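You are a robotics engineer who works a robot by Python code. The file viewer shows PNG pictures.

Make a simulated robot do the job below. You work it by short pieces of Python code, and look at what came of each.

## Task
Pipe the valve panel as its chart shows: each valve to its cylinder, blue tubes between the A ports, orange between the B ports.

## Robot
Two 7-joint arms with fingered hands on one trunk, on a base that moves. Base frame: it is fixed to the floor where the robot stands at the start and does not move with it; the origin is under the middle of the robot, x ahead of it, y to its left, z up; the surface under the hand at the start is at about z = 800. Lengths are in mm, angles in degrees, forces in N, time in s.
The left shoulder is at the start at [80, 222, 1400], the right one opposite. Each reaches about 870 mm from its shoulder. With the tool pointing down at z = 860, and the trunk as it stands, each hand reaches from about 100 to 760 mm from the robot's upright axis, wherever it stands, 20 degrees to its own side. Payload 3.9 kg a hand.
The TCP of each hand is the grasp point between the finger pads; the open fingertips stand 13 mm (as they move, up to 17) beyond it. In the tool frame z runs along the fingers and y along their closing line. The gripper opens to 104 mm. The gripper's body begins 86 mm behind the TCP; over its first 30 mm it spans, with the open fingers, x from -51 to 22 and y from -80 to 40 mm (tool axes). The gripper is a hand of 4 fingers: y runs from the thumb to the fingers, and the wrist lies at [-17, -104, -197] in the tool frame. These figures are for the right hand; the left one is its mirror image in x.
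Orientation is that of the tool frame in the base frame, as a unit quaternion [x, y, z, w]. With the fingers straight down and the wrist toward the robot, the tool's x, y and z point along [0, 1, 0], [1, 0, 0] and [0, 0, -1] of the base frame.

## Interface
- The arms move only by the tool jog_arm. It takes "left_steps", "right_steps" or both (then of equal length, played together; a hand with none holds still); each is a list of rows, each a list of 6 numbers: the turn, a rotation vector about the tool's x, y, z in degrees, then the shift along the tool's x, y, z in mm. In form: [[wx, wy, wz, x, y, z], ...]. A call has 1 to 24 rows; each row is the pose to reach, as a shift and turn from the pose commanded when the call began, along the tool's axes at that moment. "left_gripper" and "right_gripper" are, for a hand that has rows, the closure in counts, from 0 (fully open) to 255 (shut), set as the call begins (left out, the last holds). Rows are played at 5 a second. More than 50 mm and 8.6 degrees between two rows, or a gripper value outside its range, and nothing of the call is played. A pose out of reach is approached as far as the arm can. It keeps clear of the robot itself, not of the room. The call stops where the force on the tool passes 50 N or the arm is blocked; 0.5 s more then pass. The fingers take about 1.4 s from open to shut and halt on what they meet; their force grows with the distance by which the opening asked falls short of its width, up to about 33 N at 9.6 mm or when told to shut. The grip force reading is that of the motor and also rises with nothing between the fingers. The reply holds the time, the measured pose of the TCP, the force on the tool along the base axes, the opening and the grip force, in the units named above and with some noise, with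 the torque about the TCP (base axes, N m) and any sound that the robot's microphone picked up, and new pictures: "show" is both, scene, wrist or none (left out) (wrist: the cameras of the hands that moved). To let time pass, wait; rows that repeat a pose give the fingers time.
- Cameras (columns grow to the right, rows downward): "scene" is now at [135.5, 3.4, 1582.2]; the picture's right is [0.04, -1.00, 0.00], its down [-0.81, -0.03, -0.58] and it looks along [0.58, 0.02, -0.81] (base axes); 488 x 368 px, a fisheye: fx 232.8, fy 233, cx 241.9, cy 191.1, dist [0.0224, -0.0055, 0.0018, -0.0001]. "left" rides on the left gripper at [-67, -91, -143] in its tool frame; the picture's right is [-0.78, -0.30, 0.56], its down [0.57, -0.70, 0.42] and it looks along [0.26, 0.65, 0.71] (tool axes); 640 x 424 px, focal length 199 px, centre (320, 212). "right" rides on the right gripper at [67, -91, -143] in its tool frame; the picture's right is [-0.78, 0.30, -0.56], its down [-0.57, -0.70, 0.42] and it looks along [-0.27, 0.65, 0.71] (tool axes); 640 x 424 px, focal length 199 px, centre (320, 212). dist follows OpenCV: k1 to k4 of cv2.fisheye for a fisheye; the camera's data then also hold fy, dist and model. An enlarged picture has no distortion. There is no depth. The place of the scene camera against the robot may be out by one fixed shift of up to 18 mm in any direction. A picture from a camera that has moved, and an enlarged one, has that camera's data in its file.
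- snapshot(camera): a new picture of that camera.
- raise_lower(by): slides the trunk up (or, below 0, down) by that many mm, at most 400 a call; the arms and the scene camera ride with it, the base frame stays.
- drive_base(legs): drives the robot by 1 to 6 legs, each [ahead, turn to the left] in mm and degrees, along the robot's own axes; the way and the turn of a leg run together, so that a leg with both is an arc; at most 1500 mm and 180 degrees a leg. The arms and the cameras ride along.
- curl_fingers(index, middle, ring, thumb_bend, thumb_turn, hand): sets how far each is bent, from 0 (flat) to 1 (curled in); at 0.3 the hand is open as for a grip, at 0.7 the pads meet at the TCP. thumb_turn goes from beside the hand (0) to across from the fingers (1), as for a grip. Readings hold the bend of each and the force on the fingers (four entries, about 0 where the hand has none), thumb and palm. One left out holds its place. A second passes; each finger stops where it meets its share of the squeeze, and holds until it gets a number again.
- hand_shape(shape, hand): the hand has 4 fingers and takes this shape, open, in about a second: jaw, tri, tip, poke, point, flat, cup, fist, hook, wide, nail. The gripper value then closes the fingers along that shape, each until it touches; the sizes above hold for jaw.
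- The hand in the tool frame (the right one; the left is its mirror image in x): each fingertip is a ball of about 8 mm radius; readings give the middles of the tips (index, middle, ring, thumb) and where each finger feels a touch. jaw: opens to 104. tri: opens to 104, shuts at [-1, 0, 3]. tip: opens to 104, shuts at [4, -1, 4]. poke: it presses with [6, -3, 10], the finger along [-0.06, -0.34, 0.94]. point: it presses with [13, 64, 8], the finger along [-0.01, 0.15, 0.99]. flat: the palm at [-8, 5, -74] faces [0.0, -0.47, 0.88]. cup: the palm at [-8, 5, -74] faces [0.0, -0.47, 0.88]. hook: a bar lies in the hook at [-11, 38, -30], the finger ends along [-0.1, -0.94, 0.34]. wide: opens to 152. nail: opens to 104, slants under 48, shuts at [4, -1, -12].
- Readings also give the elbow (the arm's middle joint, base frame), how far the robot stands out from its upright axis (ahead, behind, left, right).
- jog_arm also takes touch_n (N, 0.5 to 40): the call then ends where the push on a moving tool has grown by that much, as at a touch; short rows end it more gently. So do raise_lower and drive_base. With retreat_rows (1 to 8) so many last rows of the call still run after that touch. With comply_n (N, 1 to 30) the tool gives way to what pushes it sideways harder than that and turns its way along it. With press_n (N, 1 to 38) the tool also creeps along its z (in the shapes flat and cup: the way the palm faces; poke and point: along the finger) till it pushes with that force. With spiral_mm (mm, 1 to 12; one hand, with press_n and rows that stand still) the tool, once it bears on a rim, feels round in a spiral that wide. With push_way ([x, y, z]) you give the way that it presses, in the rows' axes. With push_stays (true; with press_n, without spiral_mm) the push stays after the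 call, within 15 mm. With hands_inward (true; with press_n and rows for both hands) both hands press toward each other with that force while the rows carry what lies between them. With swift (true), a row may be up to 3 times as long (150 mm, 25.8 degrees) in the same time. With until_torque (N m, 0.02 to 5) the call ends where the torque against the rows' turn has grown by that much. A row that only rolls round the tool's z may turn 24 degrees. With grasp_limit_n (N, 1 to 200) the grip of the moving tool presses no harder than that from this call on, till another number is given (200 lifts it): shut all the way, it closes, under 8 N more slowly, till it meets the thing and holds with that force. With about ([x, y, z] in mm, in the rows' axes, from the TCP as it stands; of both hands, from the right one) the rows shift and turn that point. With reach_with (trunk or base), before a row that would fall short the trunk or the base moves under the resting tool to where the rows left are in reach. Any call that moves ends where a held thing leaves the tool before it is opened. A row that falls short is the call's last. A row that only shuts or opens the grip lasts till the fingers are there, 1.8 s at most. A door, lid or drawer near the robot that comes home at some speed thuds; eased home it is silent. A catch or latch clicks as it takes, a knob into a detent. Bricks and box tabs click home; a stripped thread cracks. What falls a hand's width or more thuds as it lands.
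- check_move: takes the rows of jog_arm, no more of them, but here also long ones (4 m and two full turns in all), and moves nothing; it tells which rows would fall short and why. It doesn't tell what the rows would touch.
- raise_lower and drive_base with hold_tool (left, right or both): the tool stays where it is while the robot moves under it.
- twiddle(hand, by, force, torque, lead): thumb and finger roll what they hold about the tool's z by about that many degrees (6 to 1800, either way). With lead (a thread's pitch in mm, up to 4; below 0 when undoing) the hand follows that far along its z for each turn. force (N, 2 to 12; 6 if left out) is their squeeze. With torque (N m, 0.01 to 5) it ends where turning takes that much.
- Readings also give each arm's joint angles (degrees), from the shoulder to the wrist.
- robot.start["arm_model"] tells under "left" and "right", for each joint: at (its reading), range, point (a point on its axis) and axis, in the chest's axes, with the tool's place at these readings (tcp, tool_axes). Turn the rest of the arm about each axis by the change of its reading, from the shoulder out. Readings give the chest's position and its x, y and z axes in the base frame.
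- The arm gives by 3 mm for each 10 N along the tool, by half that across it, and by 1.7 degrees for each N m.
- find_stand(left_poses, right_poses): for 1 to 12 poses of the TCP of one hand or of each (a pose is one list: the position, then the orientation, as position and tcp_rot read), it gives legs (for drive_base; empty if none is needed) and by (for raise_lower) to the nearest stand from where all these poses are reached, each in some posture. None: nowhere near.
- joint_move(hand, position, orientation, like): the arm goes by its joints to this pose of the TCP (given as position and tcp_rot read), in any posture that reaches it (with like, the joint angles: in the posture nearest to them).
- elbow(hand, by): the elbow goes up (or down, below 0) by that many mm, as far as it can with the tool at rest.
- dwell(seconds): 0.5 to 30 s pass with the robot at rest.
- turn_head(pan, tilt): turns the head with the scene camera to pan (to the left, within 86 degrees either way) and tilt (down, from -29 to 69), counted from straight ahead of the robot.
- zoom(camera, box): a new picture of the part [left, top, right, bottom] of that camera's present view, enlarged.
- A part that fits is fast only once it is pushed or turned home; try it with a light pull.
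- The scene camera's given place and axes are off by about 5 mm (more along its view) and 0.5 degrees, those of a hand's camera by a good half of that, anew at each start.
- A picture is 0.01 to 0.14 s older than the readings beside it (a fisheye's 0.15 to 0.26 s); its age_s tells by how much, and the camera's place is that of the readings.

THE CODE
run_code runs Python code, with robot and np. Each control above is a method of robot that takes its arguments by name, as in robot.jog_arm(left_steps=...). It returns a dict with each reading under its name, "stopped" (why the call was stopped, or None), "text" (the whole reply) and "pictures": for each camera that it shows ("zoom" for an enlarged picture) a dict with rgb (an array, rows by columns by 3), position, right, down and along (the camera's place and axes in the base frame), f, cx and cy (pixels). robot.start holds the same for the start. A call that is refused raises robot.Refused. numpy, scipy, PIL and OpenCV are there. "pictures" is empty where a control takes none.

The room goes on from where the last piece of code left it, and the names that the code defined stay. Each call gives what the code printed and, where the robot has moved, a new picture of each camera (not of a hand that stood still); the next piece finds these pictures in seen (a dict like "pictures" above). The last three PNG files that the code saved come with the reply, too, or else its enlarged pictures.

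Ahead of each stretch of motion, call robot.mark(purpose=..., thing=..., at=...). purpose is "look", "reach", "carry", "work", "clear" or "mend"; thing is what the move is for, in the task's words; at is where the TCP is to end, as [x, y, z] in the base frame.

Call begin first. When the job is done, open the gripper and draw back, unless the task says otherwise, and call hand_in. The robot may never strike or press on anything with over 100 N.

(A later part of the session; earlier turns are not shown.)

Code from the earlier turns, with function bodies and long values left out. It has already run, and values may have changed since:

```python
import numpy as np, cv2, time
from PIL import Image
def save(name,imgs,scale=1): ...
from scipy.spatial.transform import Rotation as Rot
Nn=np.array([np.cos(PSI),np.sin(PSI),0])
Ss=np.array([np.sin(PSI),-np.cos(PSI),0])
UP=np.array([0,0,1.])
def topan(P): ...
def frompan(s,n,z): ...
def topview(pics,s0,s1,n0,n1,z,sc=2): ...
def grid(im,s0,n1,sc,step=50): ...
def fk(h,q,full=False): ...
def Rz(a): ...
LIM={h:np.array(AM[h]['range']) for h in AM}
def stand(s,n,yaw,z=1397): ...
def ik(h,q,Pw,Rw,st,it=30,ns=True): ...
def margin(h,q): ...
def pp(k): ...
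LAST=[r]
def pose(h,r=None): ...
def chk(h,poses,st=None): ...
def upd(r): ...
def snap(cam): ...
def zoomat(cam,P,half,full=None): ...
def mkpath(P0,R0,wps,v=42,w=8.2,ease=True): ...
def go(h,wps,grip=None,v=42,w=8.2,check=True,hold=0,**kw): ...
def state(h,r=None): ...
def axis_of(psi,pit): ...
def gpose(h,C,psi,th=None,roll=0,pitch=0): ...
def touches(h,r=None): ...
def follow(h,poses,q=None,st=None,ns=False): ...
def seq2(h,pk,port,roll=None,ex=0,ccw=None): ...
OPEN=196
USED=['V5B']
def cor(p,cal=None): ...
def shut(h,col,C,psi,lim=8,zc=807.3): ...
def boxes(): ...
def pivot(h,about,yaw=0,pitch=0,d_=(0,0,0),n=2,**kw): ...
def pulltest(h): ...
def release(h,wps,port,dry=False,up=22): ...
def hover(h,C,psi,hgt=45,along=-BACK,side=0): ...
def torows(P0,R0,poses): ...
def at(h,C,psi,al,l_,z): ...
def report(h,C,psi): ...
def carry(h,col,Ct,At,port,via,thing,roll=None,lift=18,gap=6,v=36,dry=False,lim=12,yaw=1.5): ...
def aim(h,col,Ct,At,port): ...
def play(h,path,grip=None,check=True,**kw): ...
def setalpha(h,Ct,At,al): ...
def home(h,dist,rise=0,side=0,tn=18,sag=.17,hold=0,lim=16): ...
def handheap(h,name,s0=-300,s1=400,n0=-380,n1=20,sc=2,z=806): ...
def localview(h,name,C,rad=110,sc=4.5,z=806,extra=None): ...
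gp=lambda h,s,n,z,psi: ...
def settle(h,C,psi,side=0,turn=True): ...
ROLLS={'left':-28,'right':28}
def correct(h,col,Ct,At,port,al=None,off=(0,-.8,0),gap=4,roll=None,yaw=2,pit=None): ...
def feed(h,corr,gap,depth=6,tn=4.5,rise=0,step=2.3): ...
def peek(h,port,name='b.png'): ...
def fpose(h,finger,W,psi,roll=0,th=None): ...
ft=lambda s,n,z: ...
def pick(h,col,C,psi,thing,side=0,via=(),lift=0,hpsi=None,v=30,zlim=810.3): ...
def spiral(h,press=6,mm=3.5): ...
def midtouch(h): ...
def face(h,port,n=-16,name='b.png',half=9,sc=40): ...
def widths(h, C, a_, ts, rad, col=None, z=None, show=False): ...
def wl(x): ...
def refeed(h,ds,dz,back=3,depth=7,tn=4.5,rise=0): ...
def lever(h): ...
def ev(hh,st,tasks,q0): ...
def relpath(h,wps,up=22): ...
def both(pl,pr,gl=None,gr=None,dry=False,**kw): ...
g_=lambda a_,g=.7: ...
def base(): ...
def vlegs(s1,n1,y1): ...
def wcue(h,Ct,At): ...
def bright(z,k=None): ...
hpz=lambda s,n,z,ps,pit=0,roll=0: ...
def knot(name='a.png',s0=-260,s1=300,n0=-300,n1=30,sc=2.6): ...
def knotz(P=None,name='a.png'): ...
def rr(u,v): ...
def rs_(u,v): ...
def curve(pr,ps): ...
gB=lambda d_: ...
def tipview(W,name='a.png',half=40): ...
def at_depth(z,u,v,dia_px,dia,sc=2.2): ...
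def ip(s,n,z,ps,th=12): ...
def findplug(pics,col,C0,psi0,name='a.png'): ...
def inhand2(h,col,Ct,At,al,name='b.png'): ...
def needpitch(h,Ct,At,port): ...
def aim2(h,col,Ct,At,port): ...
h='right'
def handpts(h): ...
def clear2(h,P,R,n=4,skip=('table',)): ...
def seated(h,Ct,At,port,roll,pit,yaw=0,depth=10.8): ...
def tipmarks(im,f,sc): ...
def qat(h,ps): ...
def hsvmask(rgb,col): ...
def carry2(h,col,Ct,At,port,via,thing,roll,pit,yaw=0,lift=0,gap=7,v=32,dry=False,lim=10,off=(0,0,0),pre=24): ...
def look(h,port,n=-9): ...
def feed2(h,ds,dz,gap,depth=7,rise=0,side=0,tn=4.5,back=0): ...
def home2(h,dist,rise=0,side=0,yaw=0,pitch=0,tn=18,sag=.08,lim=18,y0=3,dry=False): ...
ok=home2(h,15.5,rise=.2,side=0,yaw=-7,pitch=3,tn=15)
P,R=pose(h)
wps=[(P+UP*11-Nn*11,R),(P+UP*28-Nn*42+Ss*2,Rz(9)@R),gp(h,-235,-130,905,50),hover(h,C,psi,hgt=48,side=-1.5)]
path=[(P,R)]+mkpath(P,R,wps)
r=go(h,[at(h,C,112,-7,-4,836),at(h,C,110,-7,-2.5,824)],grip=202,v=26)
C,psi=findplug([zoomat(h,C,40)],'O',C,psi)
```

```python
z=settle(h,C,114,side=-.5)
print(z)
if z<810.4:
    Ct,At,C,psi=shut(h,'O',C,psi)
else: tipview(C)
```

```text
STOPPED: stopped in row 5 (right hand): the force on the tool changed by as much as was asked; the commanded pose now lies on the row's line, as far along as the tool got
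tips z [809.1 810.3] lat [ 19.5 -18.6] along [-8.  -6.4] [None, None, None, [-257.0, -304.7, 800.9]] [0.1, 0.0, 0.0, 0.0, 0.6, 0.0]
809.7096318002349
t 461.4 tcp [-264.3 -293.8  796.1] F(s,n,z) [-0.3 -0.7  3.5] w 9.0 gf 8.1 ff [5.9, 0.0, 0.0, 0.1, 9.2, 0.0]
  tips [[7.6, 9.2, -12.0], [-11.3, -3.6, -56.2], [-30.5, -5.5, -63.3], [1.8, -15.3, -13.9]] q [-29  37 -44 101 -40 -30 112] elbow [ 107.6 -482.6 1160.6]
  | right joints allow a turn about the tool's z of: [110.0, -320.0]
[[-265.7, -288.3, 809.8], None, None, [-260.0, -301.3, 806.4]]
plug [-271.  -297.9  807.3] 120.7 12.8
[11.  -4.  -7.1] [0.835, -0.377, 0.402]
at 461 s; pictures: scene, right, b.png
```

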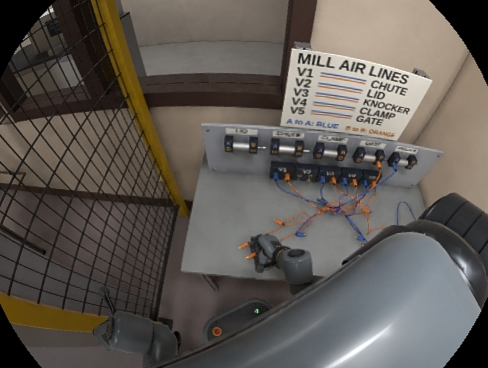

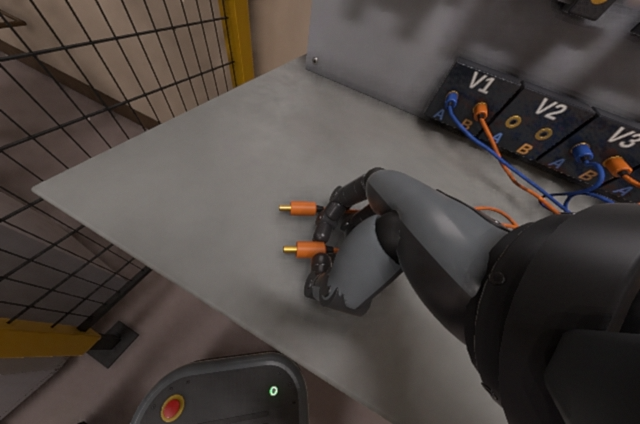

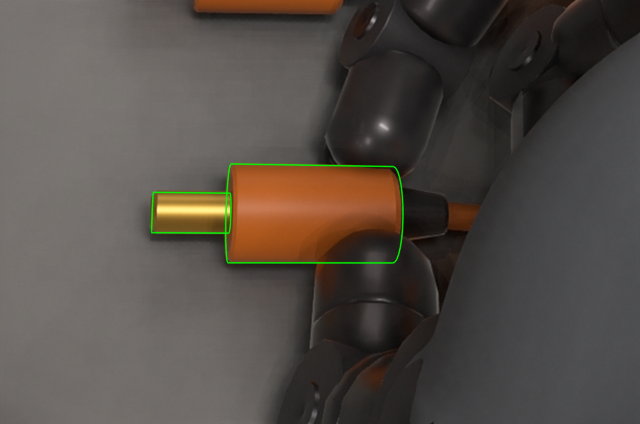

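```python
for roll in(16,12,8,4,0,-4):
    for pit,yaw in((3,-2),(7,-9),(11,-9)):
        ps=seated(h,Ct,At,'V2B',roll,pit,yaw); ps=(ps[0]-Nn*1,ps[1]); print(roll,pit,yaw,clear2(h,*ps,n=3),chk(h,[ps])[:90])
```

```text
16 3 -2 [(0.2, 'ixpip', 'V3A'), (0.9, 'ixmid', 'V3A'), (3.1, 'thip', 'valves')] ok
16 7 -9 [(0.4, 'thip', 'valves'), (4.6, 'ixmid', 'V3A'), (5.8, 'ixpip', 'V3A')] ok
16 11 -9 [(1.5, 'thip', 'valves'), (4.6, 'ixmid', 'V3A'), (5.9, 'ixpip', 'V3A')] ok
12 3 -2 [(1.7, 'ixmid', 'V3A'), (1.9, 'ixpip', 'V3A'), (3.0, 'thip', 'valves')] ok
12 7 -9 [(-0.0, 'thip', 'valves'), (5.3, 'ixmid', 'V3A'), (7.1, 'ixpip', 'V3A')] ok
12 11 -9 [(0.9, 'thip', 'valves'), (5.2, 'ixmid', 'V3A'), (7.1, 'ixpip', 'V3A')] ok
8 3 -2 [(2.8, 'thip', 'valves'), (3.0, 'ixmid', 'V3A'), (3.6, 'cam', 'CHB')] ok
8 7 -9 [(-0.4, 'thip', 'valves'), (5.8, 'cam', 'CHB'), (6.3, 'ixmid', 'V3A')] ok
8 11 -9 [(0.4, 'thip', 'valves'), (6.3, 'ixmid', 'V3A'), (7.9, 'cam', 'CHB')] ok
4 3 -2 [(-2.1, 'cam', 'CHB'), (2.7, 'thip', 'valves'), (4.4, 'cam', 'board')] ok
4 7 -9 [(-0.8, 'thip', 'valves'), (-0.7, 'cam', 'CHB'), (5.8, 'thmid', 'valves')] ok
4 11 -9 [(-0.2, 'thip', 'valves'), (1.8, 'cam', 'CHB'), (7.7, 'ixmid', 'V3A')] ok
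0 3 -2 [(-6.8, 'cam', 'CHB'), (2.5, 'thip', 'valves'), (3.7, 'cam', 'board')] ok
0 7 -9 [(-5.4, 'cam', 'CHB'), (-1.2, 'thip', 'valves'), (5.2, 'thmid', 'valves')] ok
0 11 -9 [(-3.5, 'cam', 'CHB'), (-0.7, 'thip', 'valves'), (7.2, 'thmid', 'valves')] ok
-4 3 -2 [(-12.3, 'cam', 'CHB'), (-1.3, 'cam', 'CHAbar'), (2.4, 'thip', 'valves')] ok
-4 7 -9 [(-10.8, 'cam', 'CHB'), (-1.5, 'thip', 'valves'), (0.2, 'cam', 'CHAbar')] ok
-4 11 -9 [(-9.6, 'cam', 'CHB'), (-1.2, 'thip', 'valves'), (1.5, 'cam', 'CHAbar')] ok
at 461 s; pictures: scene
```

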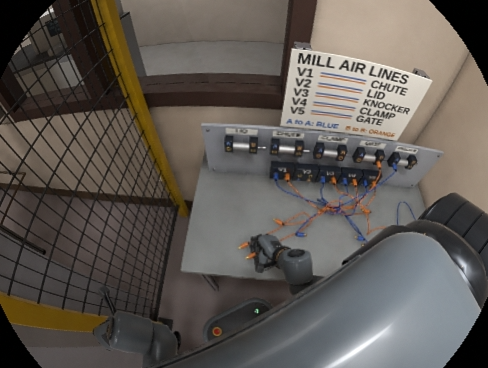

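```python
r=carry2(h,'O',Ct,At,'V2B',[(-232,-245,862,95,.1),(-145,-160,895,48,.6),(-82,-80,874,8,1)],'orange plug to V2 port B',roll=11,pit=2,yaw=-2,lift=18,lim=9,off=(0,0,1.2),v=38)
if r is not None: look(h,'V2B')
```

```text
rows 17 clear (10.7, 'cam', 'CHB') ok
t 465.3 tcp [-71.5 -37.4 843.4] F(s,n,z) [-1.4 -1.   0.1] w 6.4 gf 4.6 ff [7.4, 0.1, 0.0, 0.0, 7.7, 0.1]
  tips [[8.5, 8.2, -11.9], [-11.3, -3.6, -56.2], [-30.2, -4.0, -64.1], [0.1, -14.1, -12.7]] q [ -4  12   1  84 -15 -90 156] elbow [ -40.1 -419.2 1093.9]
  | right joints allow a turn about the tool's z of: [130.0, -170.0]
port [-69.  -0. 855.] cam [-105.4   -9.9 1024.2] view dir (s,z) [-0.21, 0.98] midtouch [-70.8 -38.3 856.3] level alpha at n=-7: -1.0, n=-18: 2.7
at 465 s; pictures: scene, right, a.png
```

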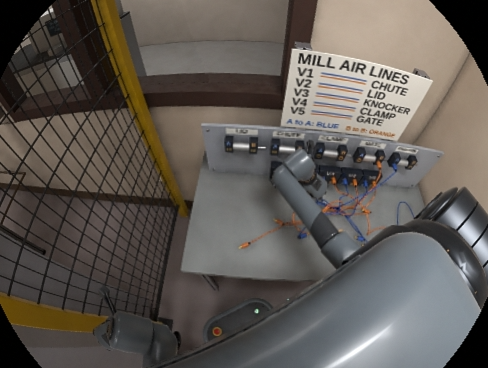

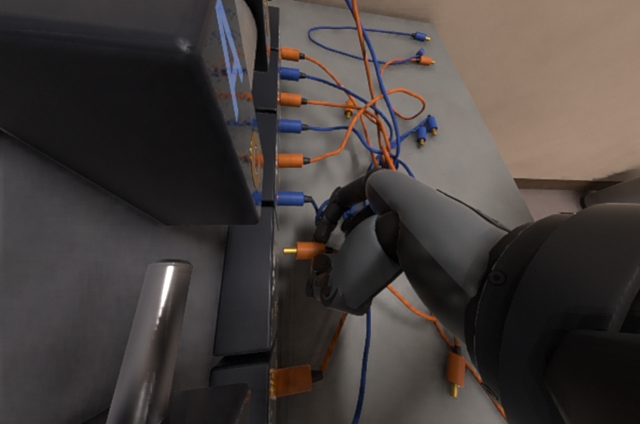

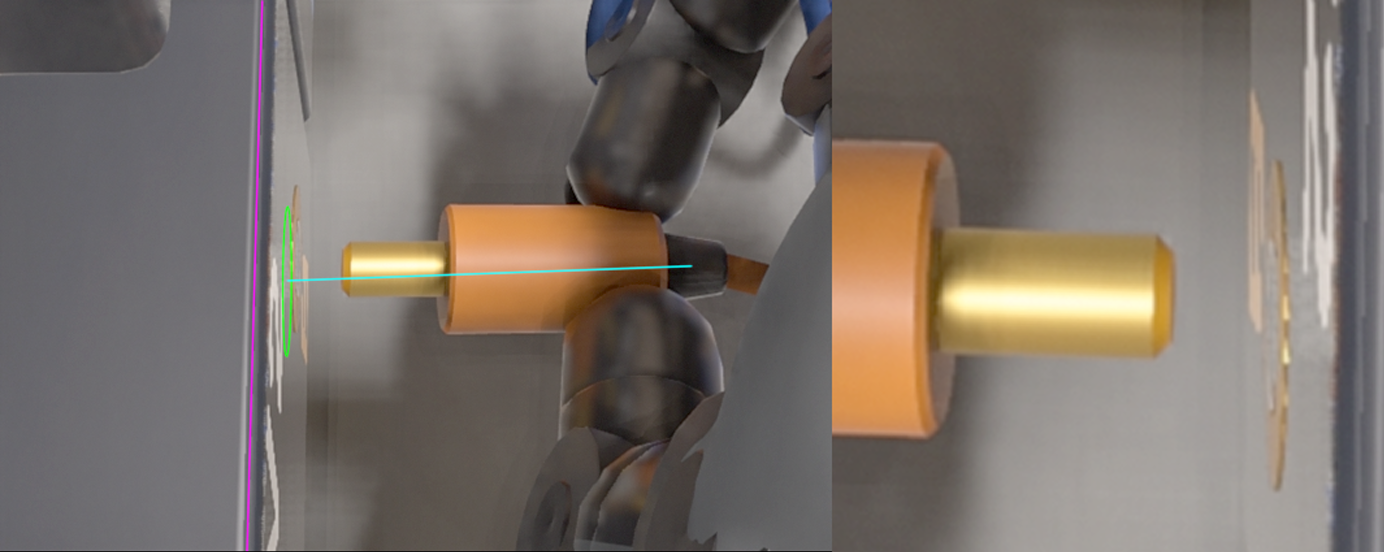

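```python
robot.mark(purpose='work',thing='push orange plug into V2 port B',at=(pose(h)[0]+Nn*16).tolist())
d=feed2(h,1.9,-2.7,5.2,depth=7,rise=2,side=0); print(d); look(h,'V2B')
```

```text
STOPPED: stopped in row 7 (right hand): the force on the tool changed by as much as was asked; the commanded pose now lies on the row's line, as far along as the tool got
t 467.3 tcp [-71.3 -31.6 841.4] F(s,n,z) [ 0.3 -2.5  0.7] w 5.8 gf 8.2 ff [8.9, 0.0, 0.0, 0.0, 9.0, 0.0]
  tips [[7.9, 9.0, -11.1], [-11.3, -2.6, -56.2], [-29.8, -4.8, -64.3], [-1.0, -13.7, -12.4]] q [ -3  12   1  83 -15 -89 156] elbow [ -42.4 -413.9 1097. ]
  | right joints allow a turn about the tool's z of: [130.0, -170.0]
  | stopped in row 7 (right hand): the force on the tool changed by as much as was asked; the commanded pose now lies on the row's line, as far along as the tool got
moved [ 0.3  5.8 -2. ] [[-64.6, -33.3, 849.9], None, None, [-76.5, -31.6, 853.8]]
0.6131491331266856
port [-69.  -0. 855.] cam [-105.6   -4.2 1020.2] view dir (s,z) [-0.22, 0.98] midtouch [-70.5 -32.4 851.8] level alpha at n=-7: 0.9, n=-18: 4.7
at 467 s; pictures: scene, right, a.png
```

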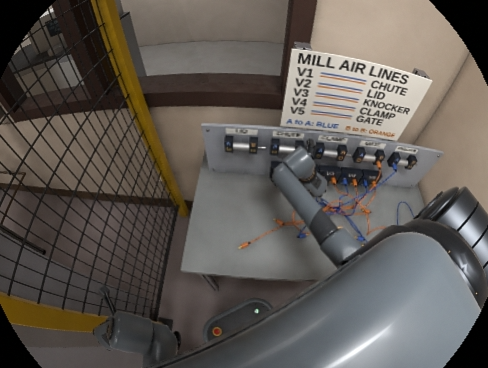

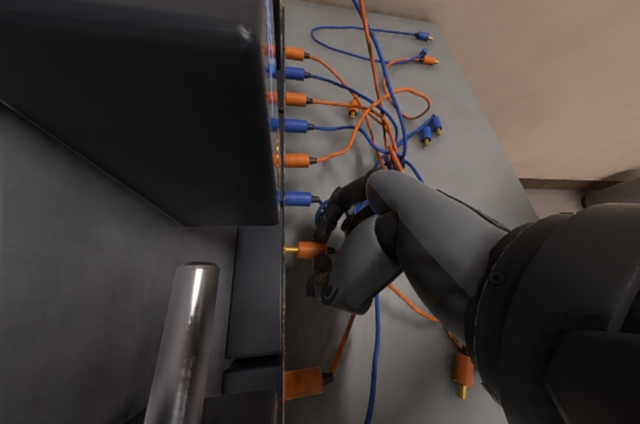

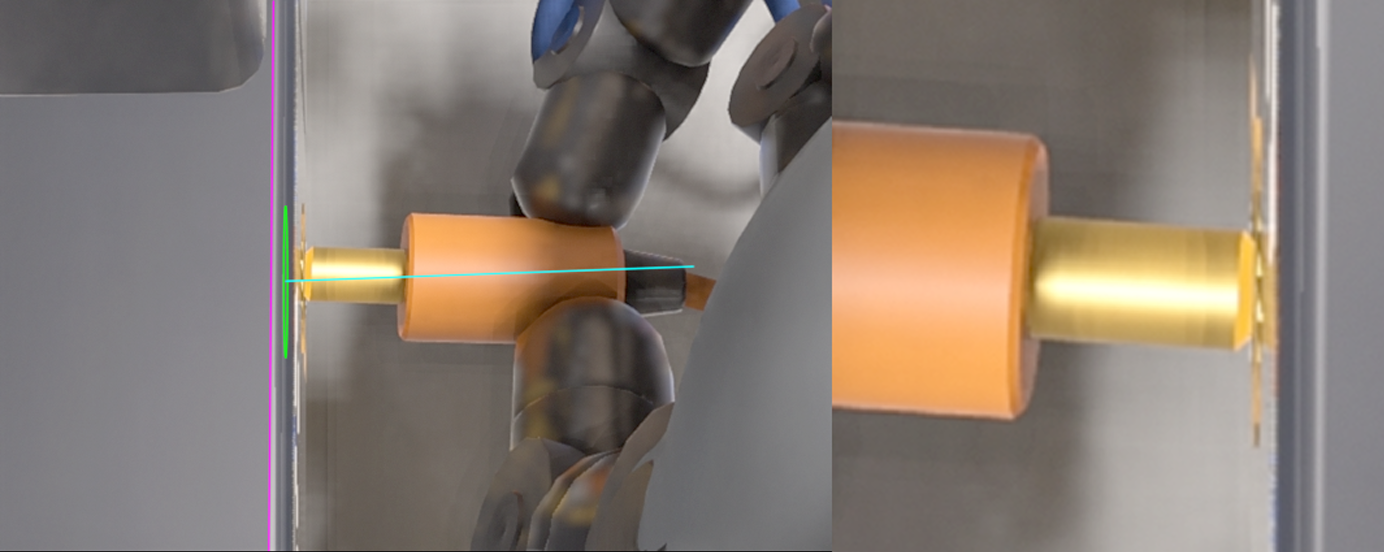

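```python
fl=snap(h)
for k in('V1B','V3B','V3A'):
    Cf=pp(k)-Nn*0; z=cor(zoomat(h,Cf-Nn*12,36,fl)); b=widths(h,Cf,Nn,(-18,-6),6.93,z=z); print(k,np.round(np.median(b[1]),2),round(b[2],1),np.round(b[1],1)[:8])
Cf=pp('V2B')-Nn*11; z=cor(zoomat(h,Cf,36,fl)); b=widths(h,Cf,axis_of(-3,0),(-7,-1.5),6.93,z=z); print('held',np.round(np.median(b[1]),2),round(b[2],1),np.round(b[1],1)[:8])
face(h,'V2B',n=-3,name='b.png',half=9,sc=50)
```

```text
V1B 13.92 173.7 [13.8 13.9 13.9 14. ]
V3B 13.78 208.2 [13.8 13.8 13.8 13.8]
V3A 13.71 185.7 [13.7 13.7 13.7 13.8]
held 13.7 169.3 [13.7 13.7 13.7 13.7]
cam [-105.6   -4.2 1020.2] level alpha at n -3 -0.4
at 467 s; pictures: b.png
```

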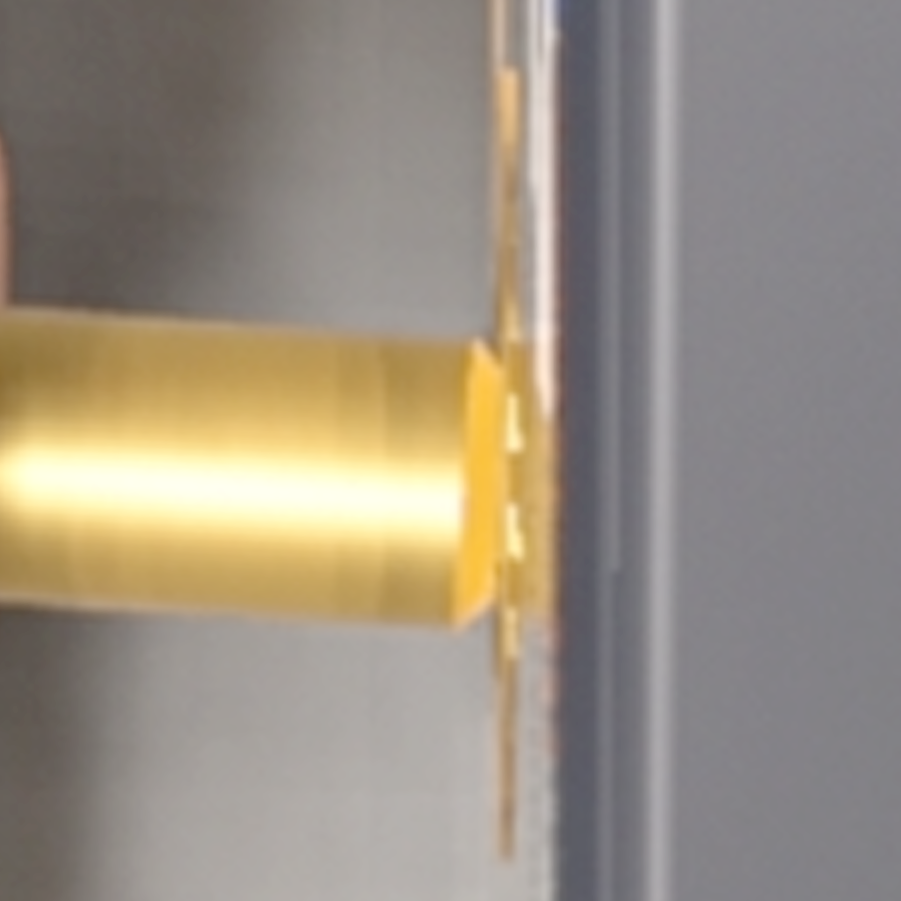

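```python
d=feed2(h,-.7,1.7,0,depth=7,rise=.8,side=.8,back=3); print(d); look(h,'V2B')
```

```text
STOPPED: stopped in row 7 (right hand): the force on the tool changed by as much as was asked; the commanded pose now lies on the row's line, as far along as the tool got
t 469.5 tcp [-71.4 -25.2 844.2] F(s,n,z) [-0.6 -0.3  1.7] w 4.3 gf 9.1 ff [8.1, 0.0, 0.1, 0.0, 8.9, 0.0]
  tips [[8.4, 7.8, -10.9], [-11.3, -2.6, -56.2], [-29.3, -4.1, -63.7], [-1.0, -13.7, -12.4]] q [ -2  12   2  82 -15 -89 156] elbow [ -45.9 -407.6 1096.1]
  | right joints allow a turn about the tool's z of: [130.0, -170.0]
  | stopped in row 7 (right hand): the force on the tool changed by as much as was asked; the commanded pose now lies on the row's line, as far along as the tool got
moved [-0.2  6.4  2.8] [[-65.0, -26.4, 850.0], None, None, [-77.6, -22.6, 853.2]]
6.406026781320154
port [-69.  -0. 855.] cam [-105.7    1.7 1023.3] view dir (s,z) [-0.21, 0.98] midtouch [-71.3 -24.5 851.6] level alpha at n=-7: 2.9, n=-18: 6.5
at 470 s; pictures: scene, right, a.png
```

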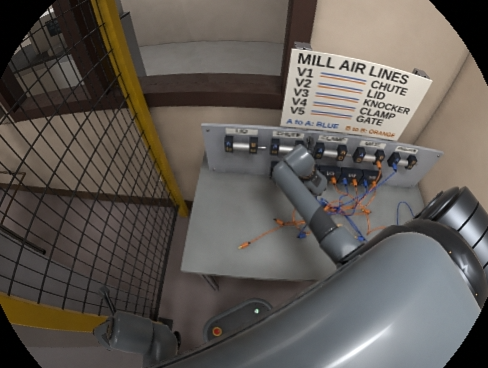

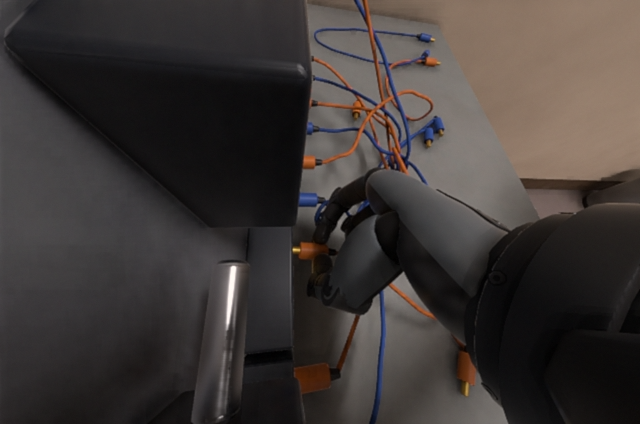

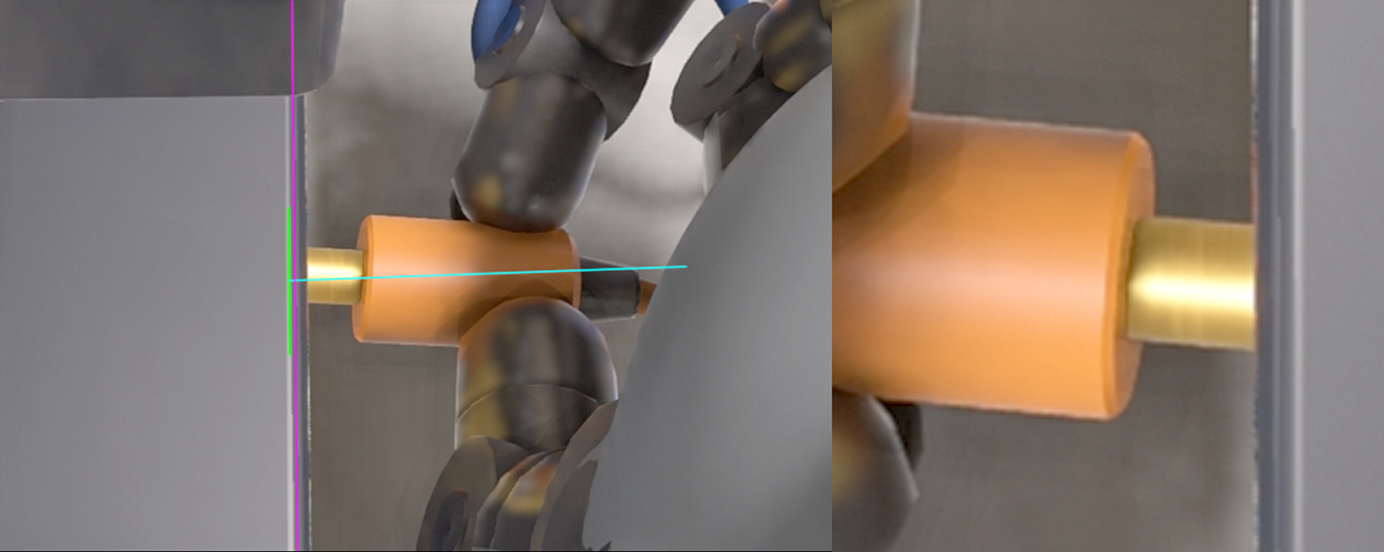

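```python
ok=home2(h,15.5,rise=1.7,side=1.8,yaw=-2,pitch=2,tn=17)
if ok: print('holds',pulltest(h))
look(h,'V2B')
```

```text
ok end clear [(0.8, 'thip', 'valves'), (2.5, 'ixmid', 'V3A'), (4.5, 'ixpip', 'V3A')]
t 471.5 tcp [-68.7 -17.7 845.5] F(s,n,z) [ -1.6 -13.8  -0.9] w 2.8 gf 17.8 ff [17.3, 0.0, 0.1, 0.0, 19.1, 0.0]
  tips [[8.4, 7.8, -10.9], [-11.3, -2.6, -56.2], [-29.3, -4.1, -63.7], [-4.6, -11.5, -14.2]] q [  0  12   2  80 -15 -89 158] elbow [ -46.5 -398.2 1096.1]
  | right joints allow a turn about the tool's z of: [130.0, -170.0]
moved [2.8 7.5 1.3] turn [ 1.2 -0.2 -1.8] [[-63.0, -19.5, 852.3], None, None, [-74.4, -18.1, 854.1]]
F [ -1.6 -13.8  -0.9] T [0.04, -0.01, -0.05] acts at (ds,dz) from tcp 4.0 3.0
port [-69.  -0. 855.] cam [-102.     4.9 1025.2] view dir (s,z) [-0.19, 0.98] midtouch [-68.7 -18.8 853.2] level alpha at n=-7: 3.9, n=-18: 7.6
at 471 s; pictures: scene, right, a.png
```

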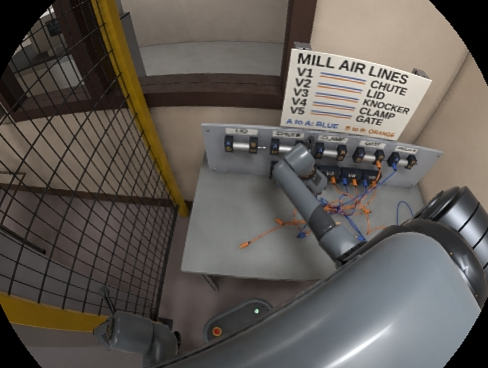

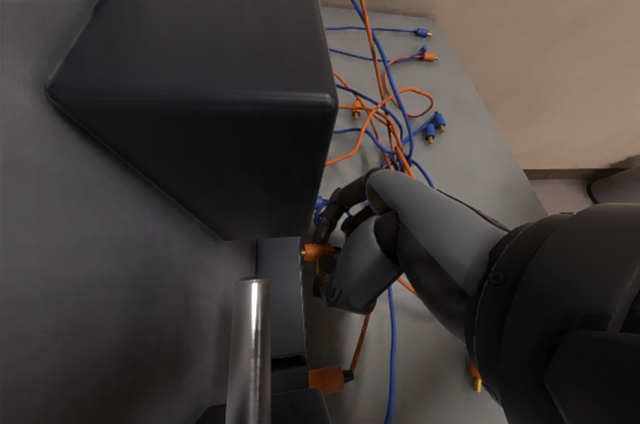

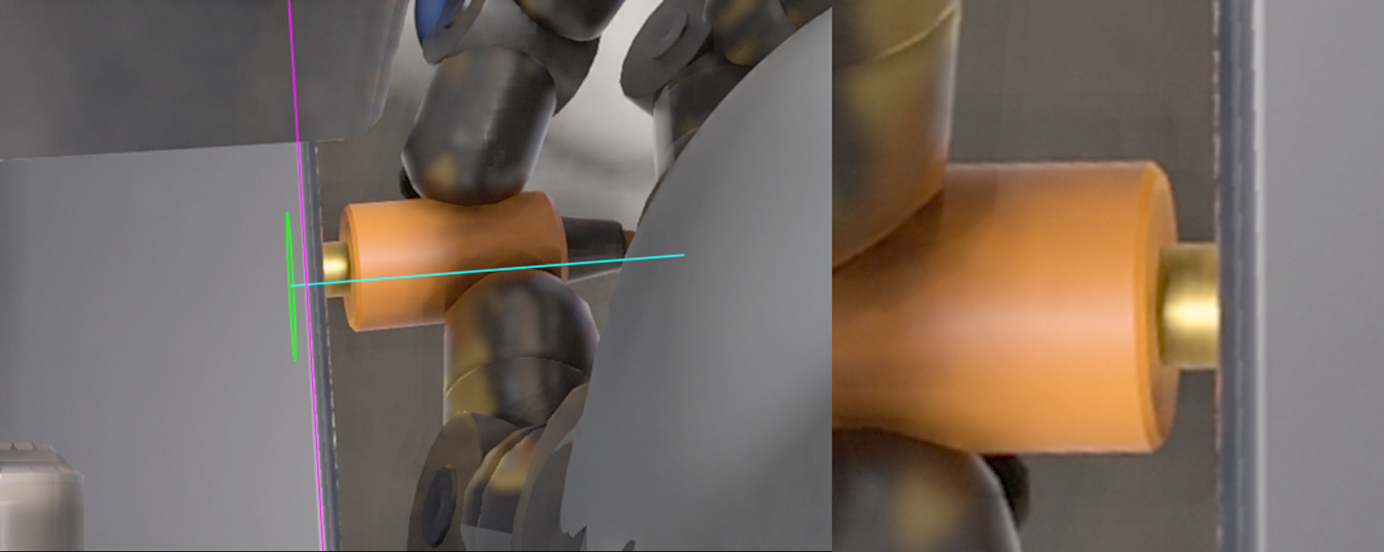

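```python
ok=home2(h,6,rise=0,side=-.5,yaw=-3,pitch=1,tn=7,y0=0,lim=20)
if ok: print('holds',pulltest(h))
look(h,'V2B')
```

```text
ok end clear [(1.5, 'thip', 'valves'), (4.0, 'ixmid', 'V3A'), (7.3, 'ixpip', 'V3A')]
t 472.6 tcp [-69.4 -12.3 846.6] F(s,n,z) [ -0.9 -16.    0.8] w 1.5 gf 20.4 ff [19.5, 0.1, 0.0, 0.0, 21.2, 0.0]
  tips [[8.4, 7.8, -10.9], [-11.3, -2.6, -56.2], [-29.3, -4.1, -63.7], [-6.1, -11.4, -13.6]] q [  1  12   3  78 -16 -89 161] elbow [ -57.4 -397.3 1098.1]
  | right joints allow a turn about the tool's z of: [120.0, -180.0]
  | heard: snap
moved [-0.8  5.4  1.1] turn [ 1.2 -0.  -3. ] [[-63.3, -14.3, 851.9], None, None, [-75.2, -14.4, 854.2]]
F [ -0.9 -16.    0.8] T [0.04, -0.03, -0.01] acts at (ds,dz) from tcp 1.0 3.0
pull: F [ 0.9  1.8 -1.7] moved [-0.6 -2.6  0.4] []
holds True
port [-69.  -0. 855.] cam [-102.2    5.4 1028.2] view dir (s,z) [-0.19, 0.98] midtouch [-70.4 -16.  853.5] level alpha at n=-7: 4.0, n=-18: 7.6
at 473 s; pictures: scene, a.png
```

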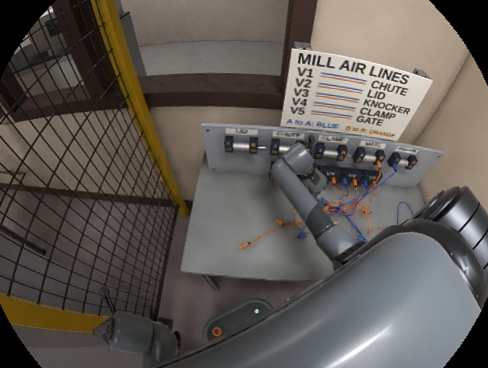

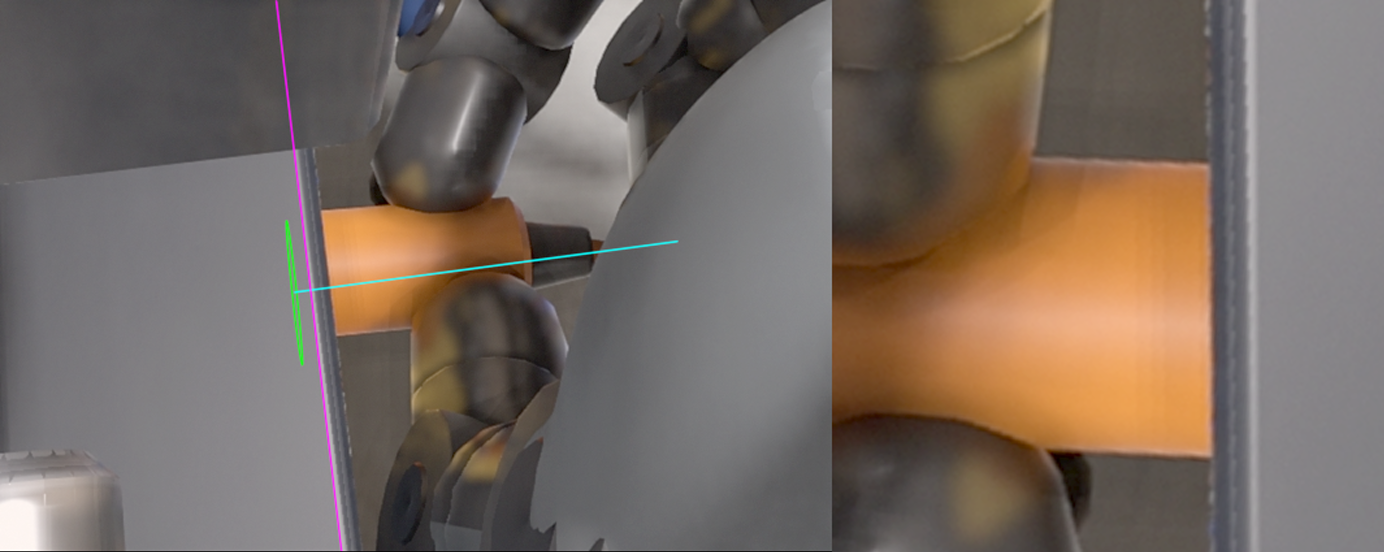

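```python
USED.append('V2B')
fl=snap(h)
z1=zoomat(h,frompan(370,-250,806),30,fl); z2=zoomat(h,frompan(130,-170,806),45,fl)
save('a.png',[g_(z1['rgb'],.7)],2); save('b.png',[g_(z2['rgb'],.7)],2)
tl=[cor(z1),cor(z2),cor(zoomat(h,frompan(370,-100,806),36,fl)),cor(zoomat(h,frompan(250,-150,806),60,fl))]
Image.fromarray(grid(g_(topview(tl,50,490,-380,-20,806,3),.7),50,-20,3)).save('c.png')
print(LAST[0]['stands out'],LAST[0]['trunk travel left (down, up)'],LAST[0]['chest position'])
```

```text
[490.0, 239.0, 362.0, 512.0] [-832.0, 108.0] [65.3, 187.0, 1378.3]
at 473 s; pictures: a.png, b.png, c.png
```

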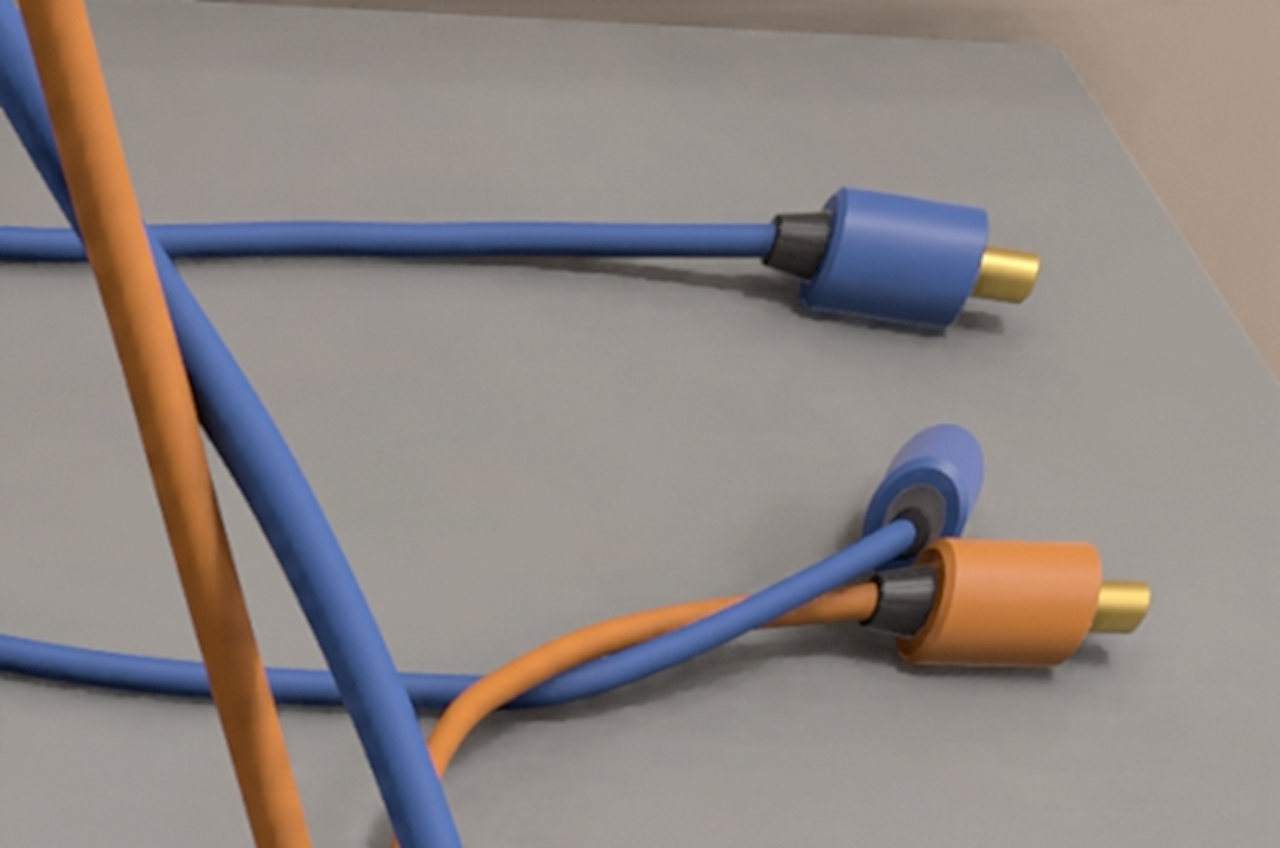

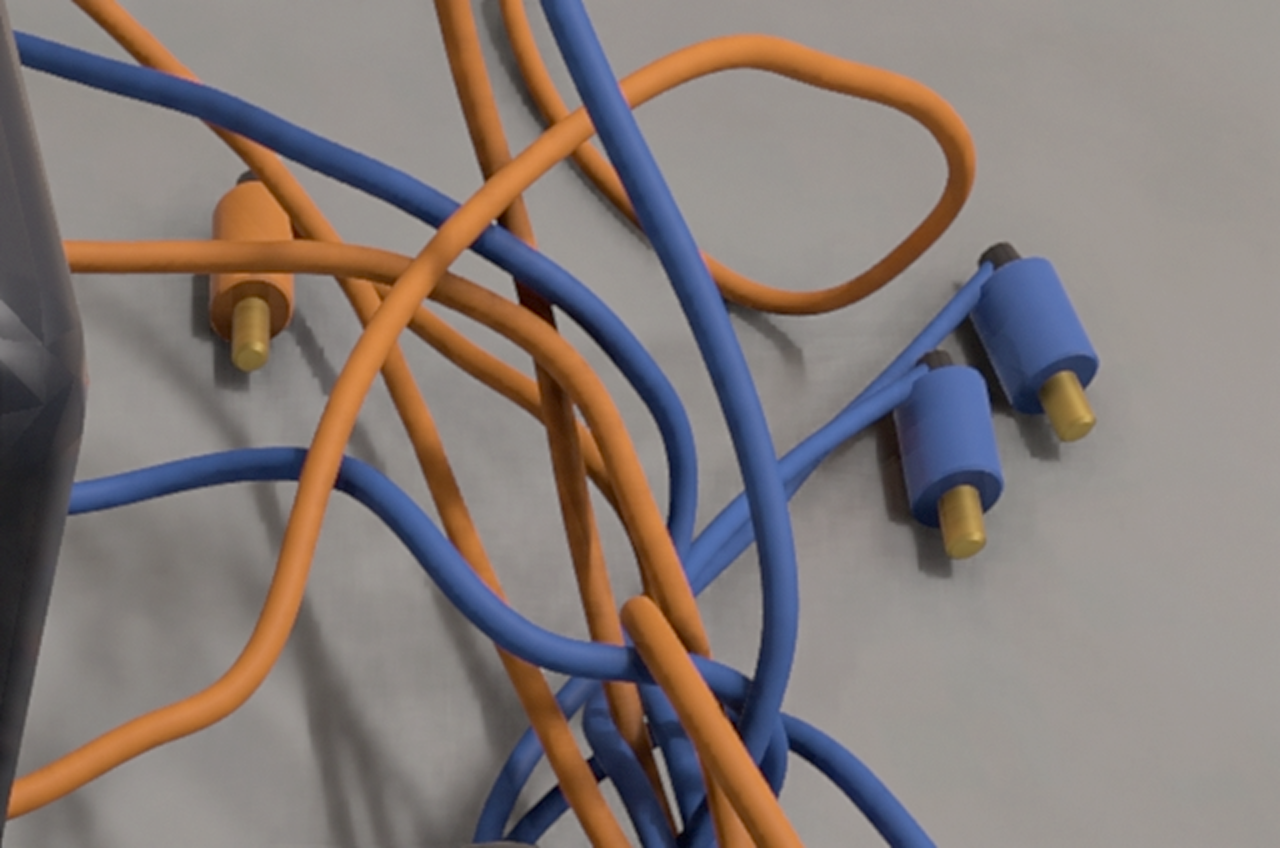

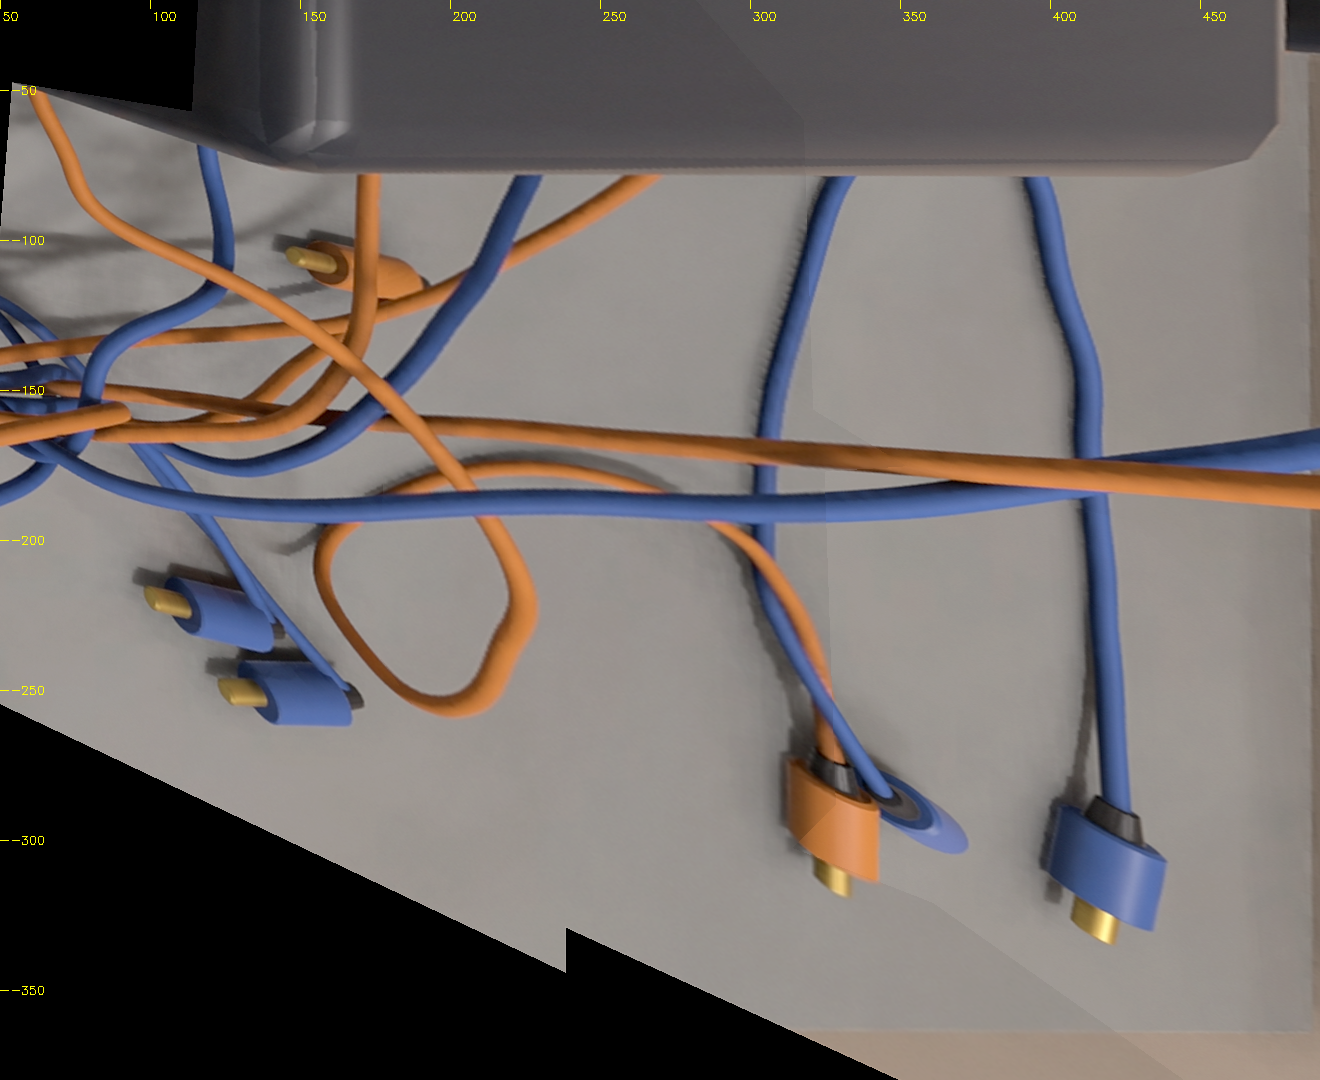

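```python
q0=np.array(LAST[0]['right_joint angles'],float)
tasks=[((325,-290,182),'KNB'),((143,-250,85),'GAA'),((118,-222,78),'CLA'),((165,-108,75),'CLB'),((415,-305,176),'KNB'),((350,-290,235),'KNB')]
for yw in(-15,-5,5,15):
    print(yw,ev('right',stand(-234,-639,yw,1385),tasks,q0))
tasks=[((-200,-250,100),'LIA'),((-293,-266,120),'LIB'),((-180,-175,92),'CHB'),((-108,-205,250),'CHA')]
for yw in(33,45,55,65):
    print(yw,ev('right',stand(-234,-639,yw,1385),tasks,q0))
```

```text
-15 ['KNB e91 m2 J6 -62 J7 109', 'GAA e0 m24 J6 -86 J7 129', 'CLA e0 m22 J6 -88 J7 146', 'CLB e0 m23 J6 -88 J7 136', 'KNB e168 m16 J6 -62 J7 109', 'KNB e128 m16 J6 -62 J7 109']
-5 ['KNB e65 m17 J6 -76 J7 102', 'GAA e0 m21 J6 -90 J7 125', 'CLA e0 m18 J6 -92 J7 151', 'CLB e0 m19 J6 -92 J7 136', 'KNB e153 m10 J6 -76 J7 102', 'KNB e80 m20 J6 -76 J7 102']
5 ['KNB e53 m2 J6 -80 J7 103', 'GAA e0 m19 J6 -93 J7 121', 'CLA e0 m16 J6 -97 J7 142', 'CLB e0 m18 J6 -95 J7 129', 'KNB e158 m14 J6 -80 J7 103', 'KNB e53 m20 J6 -80 J7 103']
15 ['KNB e60 m3 J6 -80 J7 104', 'GAA e0 m18 J6 -95 J7 120', 'CLA e0 m15 J6 -98 J7 136', 'CLB e0 m17 J6 -96 J7 125', 'KNB e167 m13 J6 -80 J7 104', 'KNB e50 m0 J6 -80 J7 104']
33 ['LIA e0 m6 J6 -101 J7 162', 'LIB e0 m9 J6 -103 J7 160', 'CHB e0 m13 J6 -101 J7 139', 'CHA e0 m11 J6 -103 J7 150']
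45 ['LIA e0 m3 J6 -105 J7 164', 'LIB e0 m9 J6 -104 J7 155', 'CHB e0 m14 J6 -101 J7 136', 'CHA e0 m11 J6 -103 J7 146']
55 ['LIA e0 m3 J6 -105 J7 160', 'LIB e0 m10 J6 -104 J7 152', 'CHB e0 m9 J6 -100 J7 136', 'CHA e0 m13 J6 -102 J7 144']
65 ['LIA e87 m0 J6 -105 J7 156', 'LIB e0 m5 J6 -103 J7 150', 'CHB e0 m0 J6 -97 J7 137', 'CHA e0 m7 J6 -101 J7 144']
at 473 s; pictures: none, as the robot has not moved
```

```python
def ev2(hh,st,pk,port,q0,roll=None,pit=0,yaw=0):
    roll=ROLLS[hh] if roll is None else roll
    sq=seq2(hh,pk,port,roll=roll); sq.append(gpose(hh,pp(port)-Nn*18,yaw,roll=roll,pitch=pit))
    q,e=ik(hh,q0,*sq[-1],st,60); qi=q.copy(); path=mkpath(*sq[-1],sq[::-1][1:],v=80,w=16)
    res_=follow(hh,path,q,st,True); em=max([e]+[x for _,x in res_]); mg=min(margin(hh,x) for x,_ in res_+[(qi,0)])
    smax=max(max(topan(st[0]+st[1]@p)[0] for p in fk(hh,x,True)[2][3:]) for x,_ in res_)
    return '%s e%.0f m%.0f s%.0f'%(port,em,mg,smax)
qr=np.array([-14,30,0,93,17,-77,150.]); ql=np.array(LAST[0]['left_joint angles'],float); print(ql, LIM['left'].tolist())
```

```text
[-42.6  21.5 -34.7 128.5 -42.7 -90.  143.1] [[-66.0, 170.0], [-23.0, 147.0], [-147.0, 147.0], [2.0, 144.0], [-164.0, 164.0], [-115.0, 115.0], [-172.0, 172.0]]
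at 473 s; pictures: none, as the robot has not moved
```

```python
import time; t0=time.time()
ql=np.array([-14,30,0,93,17,-77,150.])
for s_ in(-110,-40,30):
    for yw in(-35,-15,5,25):
        st=stand(s_,-635,yw,1385)
        R_=[ev2('right',st,(325,-290,182),'KNB',qr),ev2('right',st,(143,-250,85),'GAA',qr,yaw=-6),ev2('right',st,(165,-108,75),'CLB',qr,yaw=-6),ev2('right',st,(118,-222,78),'CLA',qr,yaw=-6)]
        L_=[ev2('left',st,(350,-290,-125),'V2A',ql,roll=-18,pit=5,yaw=8),ev2('left',st,(415,-305,-184),'LIA',ql,yaw=6),ev2('left',st,(-108,-205,-105),'CHA',ql,yaw=6)]
        print(s_,yw,'R',R_,'L',L_)
    if time.time()-t0>150: break
print(time.time()-t0)
```

```text
-110 -35 R ['KNB e67 m26 s435', 'GAA e1869 m0 s157', 'CLB e1956 m0 s159', 'CLA e2249 m0 s313'] L ['V2A e0 m0 s259', 'LIA e187 m3 s277', 'CHA e0 m13 s-177']
-110 -15 R ['KNB e0 m29 s441', 'GAA e0 m22 s337', 'CLB e0 m15 s305', 'CLA e0 m5 s337'] L ['V2A e442 m0 s199', 'LIA e397 m0 s181', 'CHA e0 m14 s-177']
-110 5 R ['KNB e0 m27 s441', 'GAA e0 m17 s312', 'CLB e0 m15 s303', 'CLA e0 m4 s332'] L ['V2A e563 m0 s107', 'LIA e699 m0 s113', 'CHA e0 m14 s-177']
-110 25 R ['KNB e0 m24 s441', 'GAA e0 m10 s260', 'CLB e0 m13 s265', 'CLA e0 m12 s275'] L ['V2A e1787 m0 s61', 'LIA e1652 m0 s175', 'CHA e0 m9 s-177']
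-40 -35 R ['KNB e2036 m0 s218', 'GAA e1831 m0 s229', 'CLB e2270 m0 s582', 'CLA e2022 m0 s380'] L ['V2A e0 m9 s259', 'LIA e54 m0 s353', 'CHA e0 m15 s-177']
-40 -15 R ['KNB e0 m26 s441', 'GAA e0 m15 s393', 'CLB e0 m6 s353', 'CLA e15 m0 s391'] L ['V2A e4 m0 s259', 'LIA e324 m0 s251', 'CHA e0 m16 s-177']
-40 5 R ['KNB e0 m22 s441', 'GAA e0 m15 s381', 'CLB e0 m2 s366', 'CLA e0 m4 s388'] L ['V2A e1136 m0 s158', 'LIA e590 m0 s181', 'CHA e0 m17 s-177']
-40 25 R ['KNB e0 m20 s441', 'GAA e0 m13 s335', 'CLB e0 m12 s330', 'CLA e0 m4 s352'] L ['V2A e1707 m0 s217', 'LIA e783 m0 s75', 'CHA e0 m17 s-177']
30 -35 R ['KNB e984 m0 s447', 'GAA e2263 m0 s650', 'CLB e2017 m0 s501', 'CLA e1845 m0 s292'] L ['V2A e0 m18 s259', 'LIA e0 m18 s342', 'CHA e0 m15 s-177']
30 -15 R ['KNB e0 m23 s441', 'GAA e0 m6 s411', 'CLB e10 m0 s401', 'CLA e1693 m0 s145'] L ['V2A e0 m10 s259', 'LIA e197 m0 s296', 'CHA e0 m17 s-177']
30 5 R ['KNB e0 m19 s441', 'GAA e0 m2 s406', 'CLB e0 m4 s405', 'CLA e4 m0 s414'] L ['V2A e51 m0 s259', 'LIA e340 m0 s224', 'CHA e0 m21 s-177']
30 25 R ['KNB e0 m19 s441', 'GAA e0 m12 s402', 'CLB e0 m6 s389', 'CLA e20 m0 s403'] L ['V2A e1569 m0 s287', 'LIA e663 m0 s119', 'CHA e0 m23 s-177']
17.911582469940186
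at 473 s; pictures: none, as the robot has not moved
```

```python
h='right'
P,R=pose(h)
wps=[(P+UP*11-Nn*11,R),(P+UP*28-Nn*42,Rz(6)@R),gp(h,-20,-170,935,25),gp(h,150,-270,925,60),gp(h,255,-205,880,78),gp(h,235,-165,832,78),gp(h,175,-112,826,78),gp(h,172,-108,809,78)]
path=mkpath(P,R,wps,v=60,w=12)
print(len(path),chk(h,path))
for yw in(33,20,10,0):
    res_=follow(h,path,st=stand(-234,-639,yw,1380),ns=True)
    print(yw,max(e for _,e in res_).round(1),[np.round(q).astype(int).tolist() for q,_ in res_[-7::3]])
```

```text
14 ok
33 143.6 [[-66, 21, 11, 118, -7, -18, 101], [-57, 50, 0, 77, 13, 11, 94], [-39, 48, -6, 72, 13, 0, 91]]
20 0.0 [[-64, 35, 4, 118, -8, -26, 103], [-43, 61, -10, 81, 15, 4, 93], [-22, 54, -20, 74, 16, -6, 89]]
10 0.0 [[-53, 46, -4, 119, -7, -31, 105], [-27, 68, -25, 83, 18, 0, 91], [-7, 55, -35, 72, 19, -9, 87]]
0 0.0 [[-38, 56, -16, 118, -6, -36, 108], [-5, 70, -44, 82, 22, -4, 90], [10, 53, -50, 68, 23, -11, 84]]
at 473 s; pictures: scene
```

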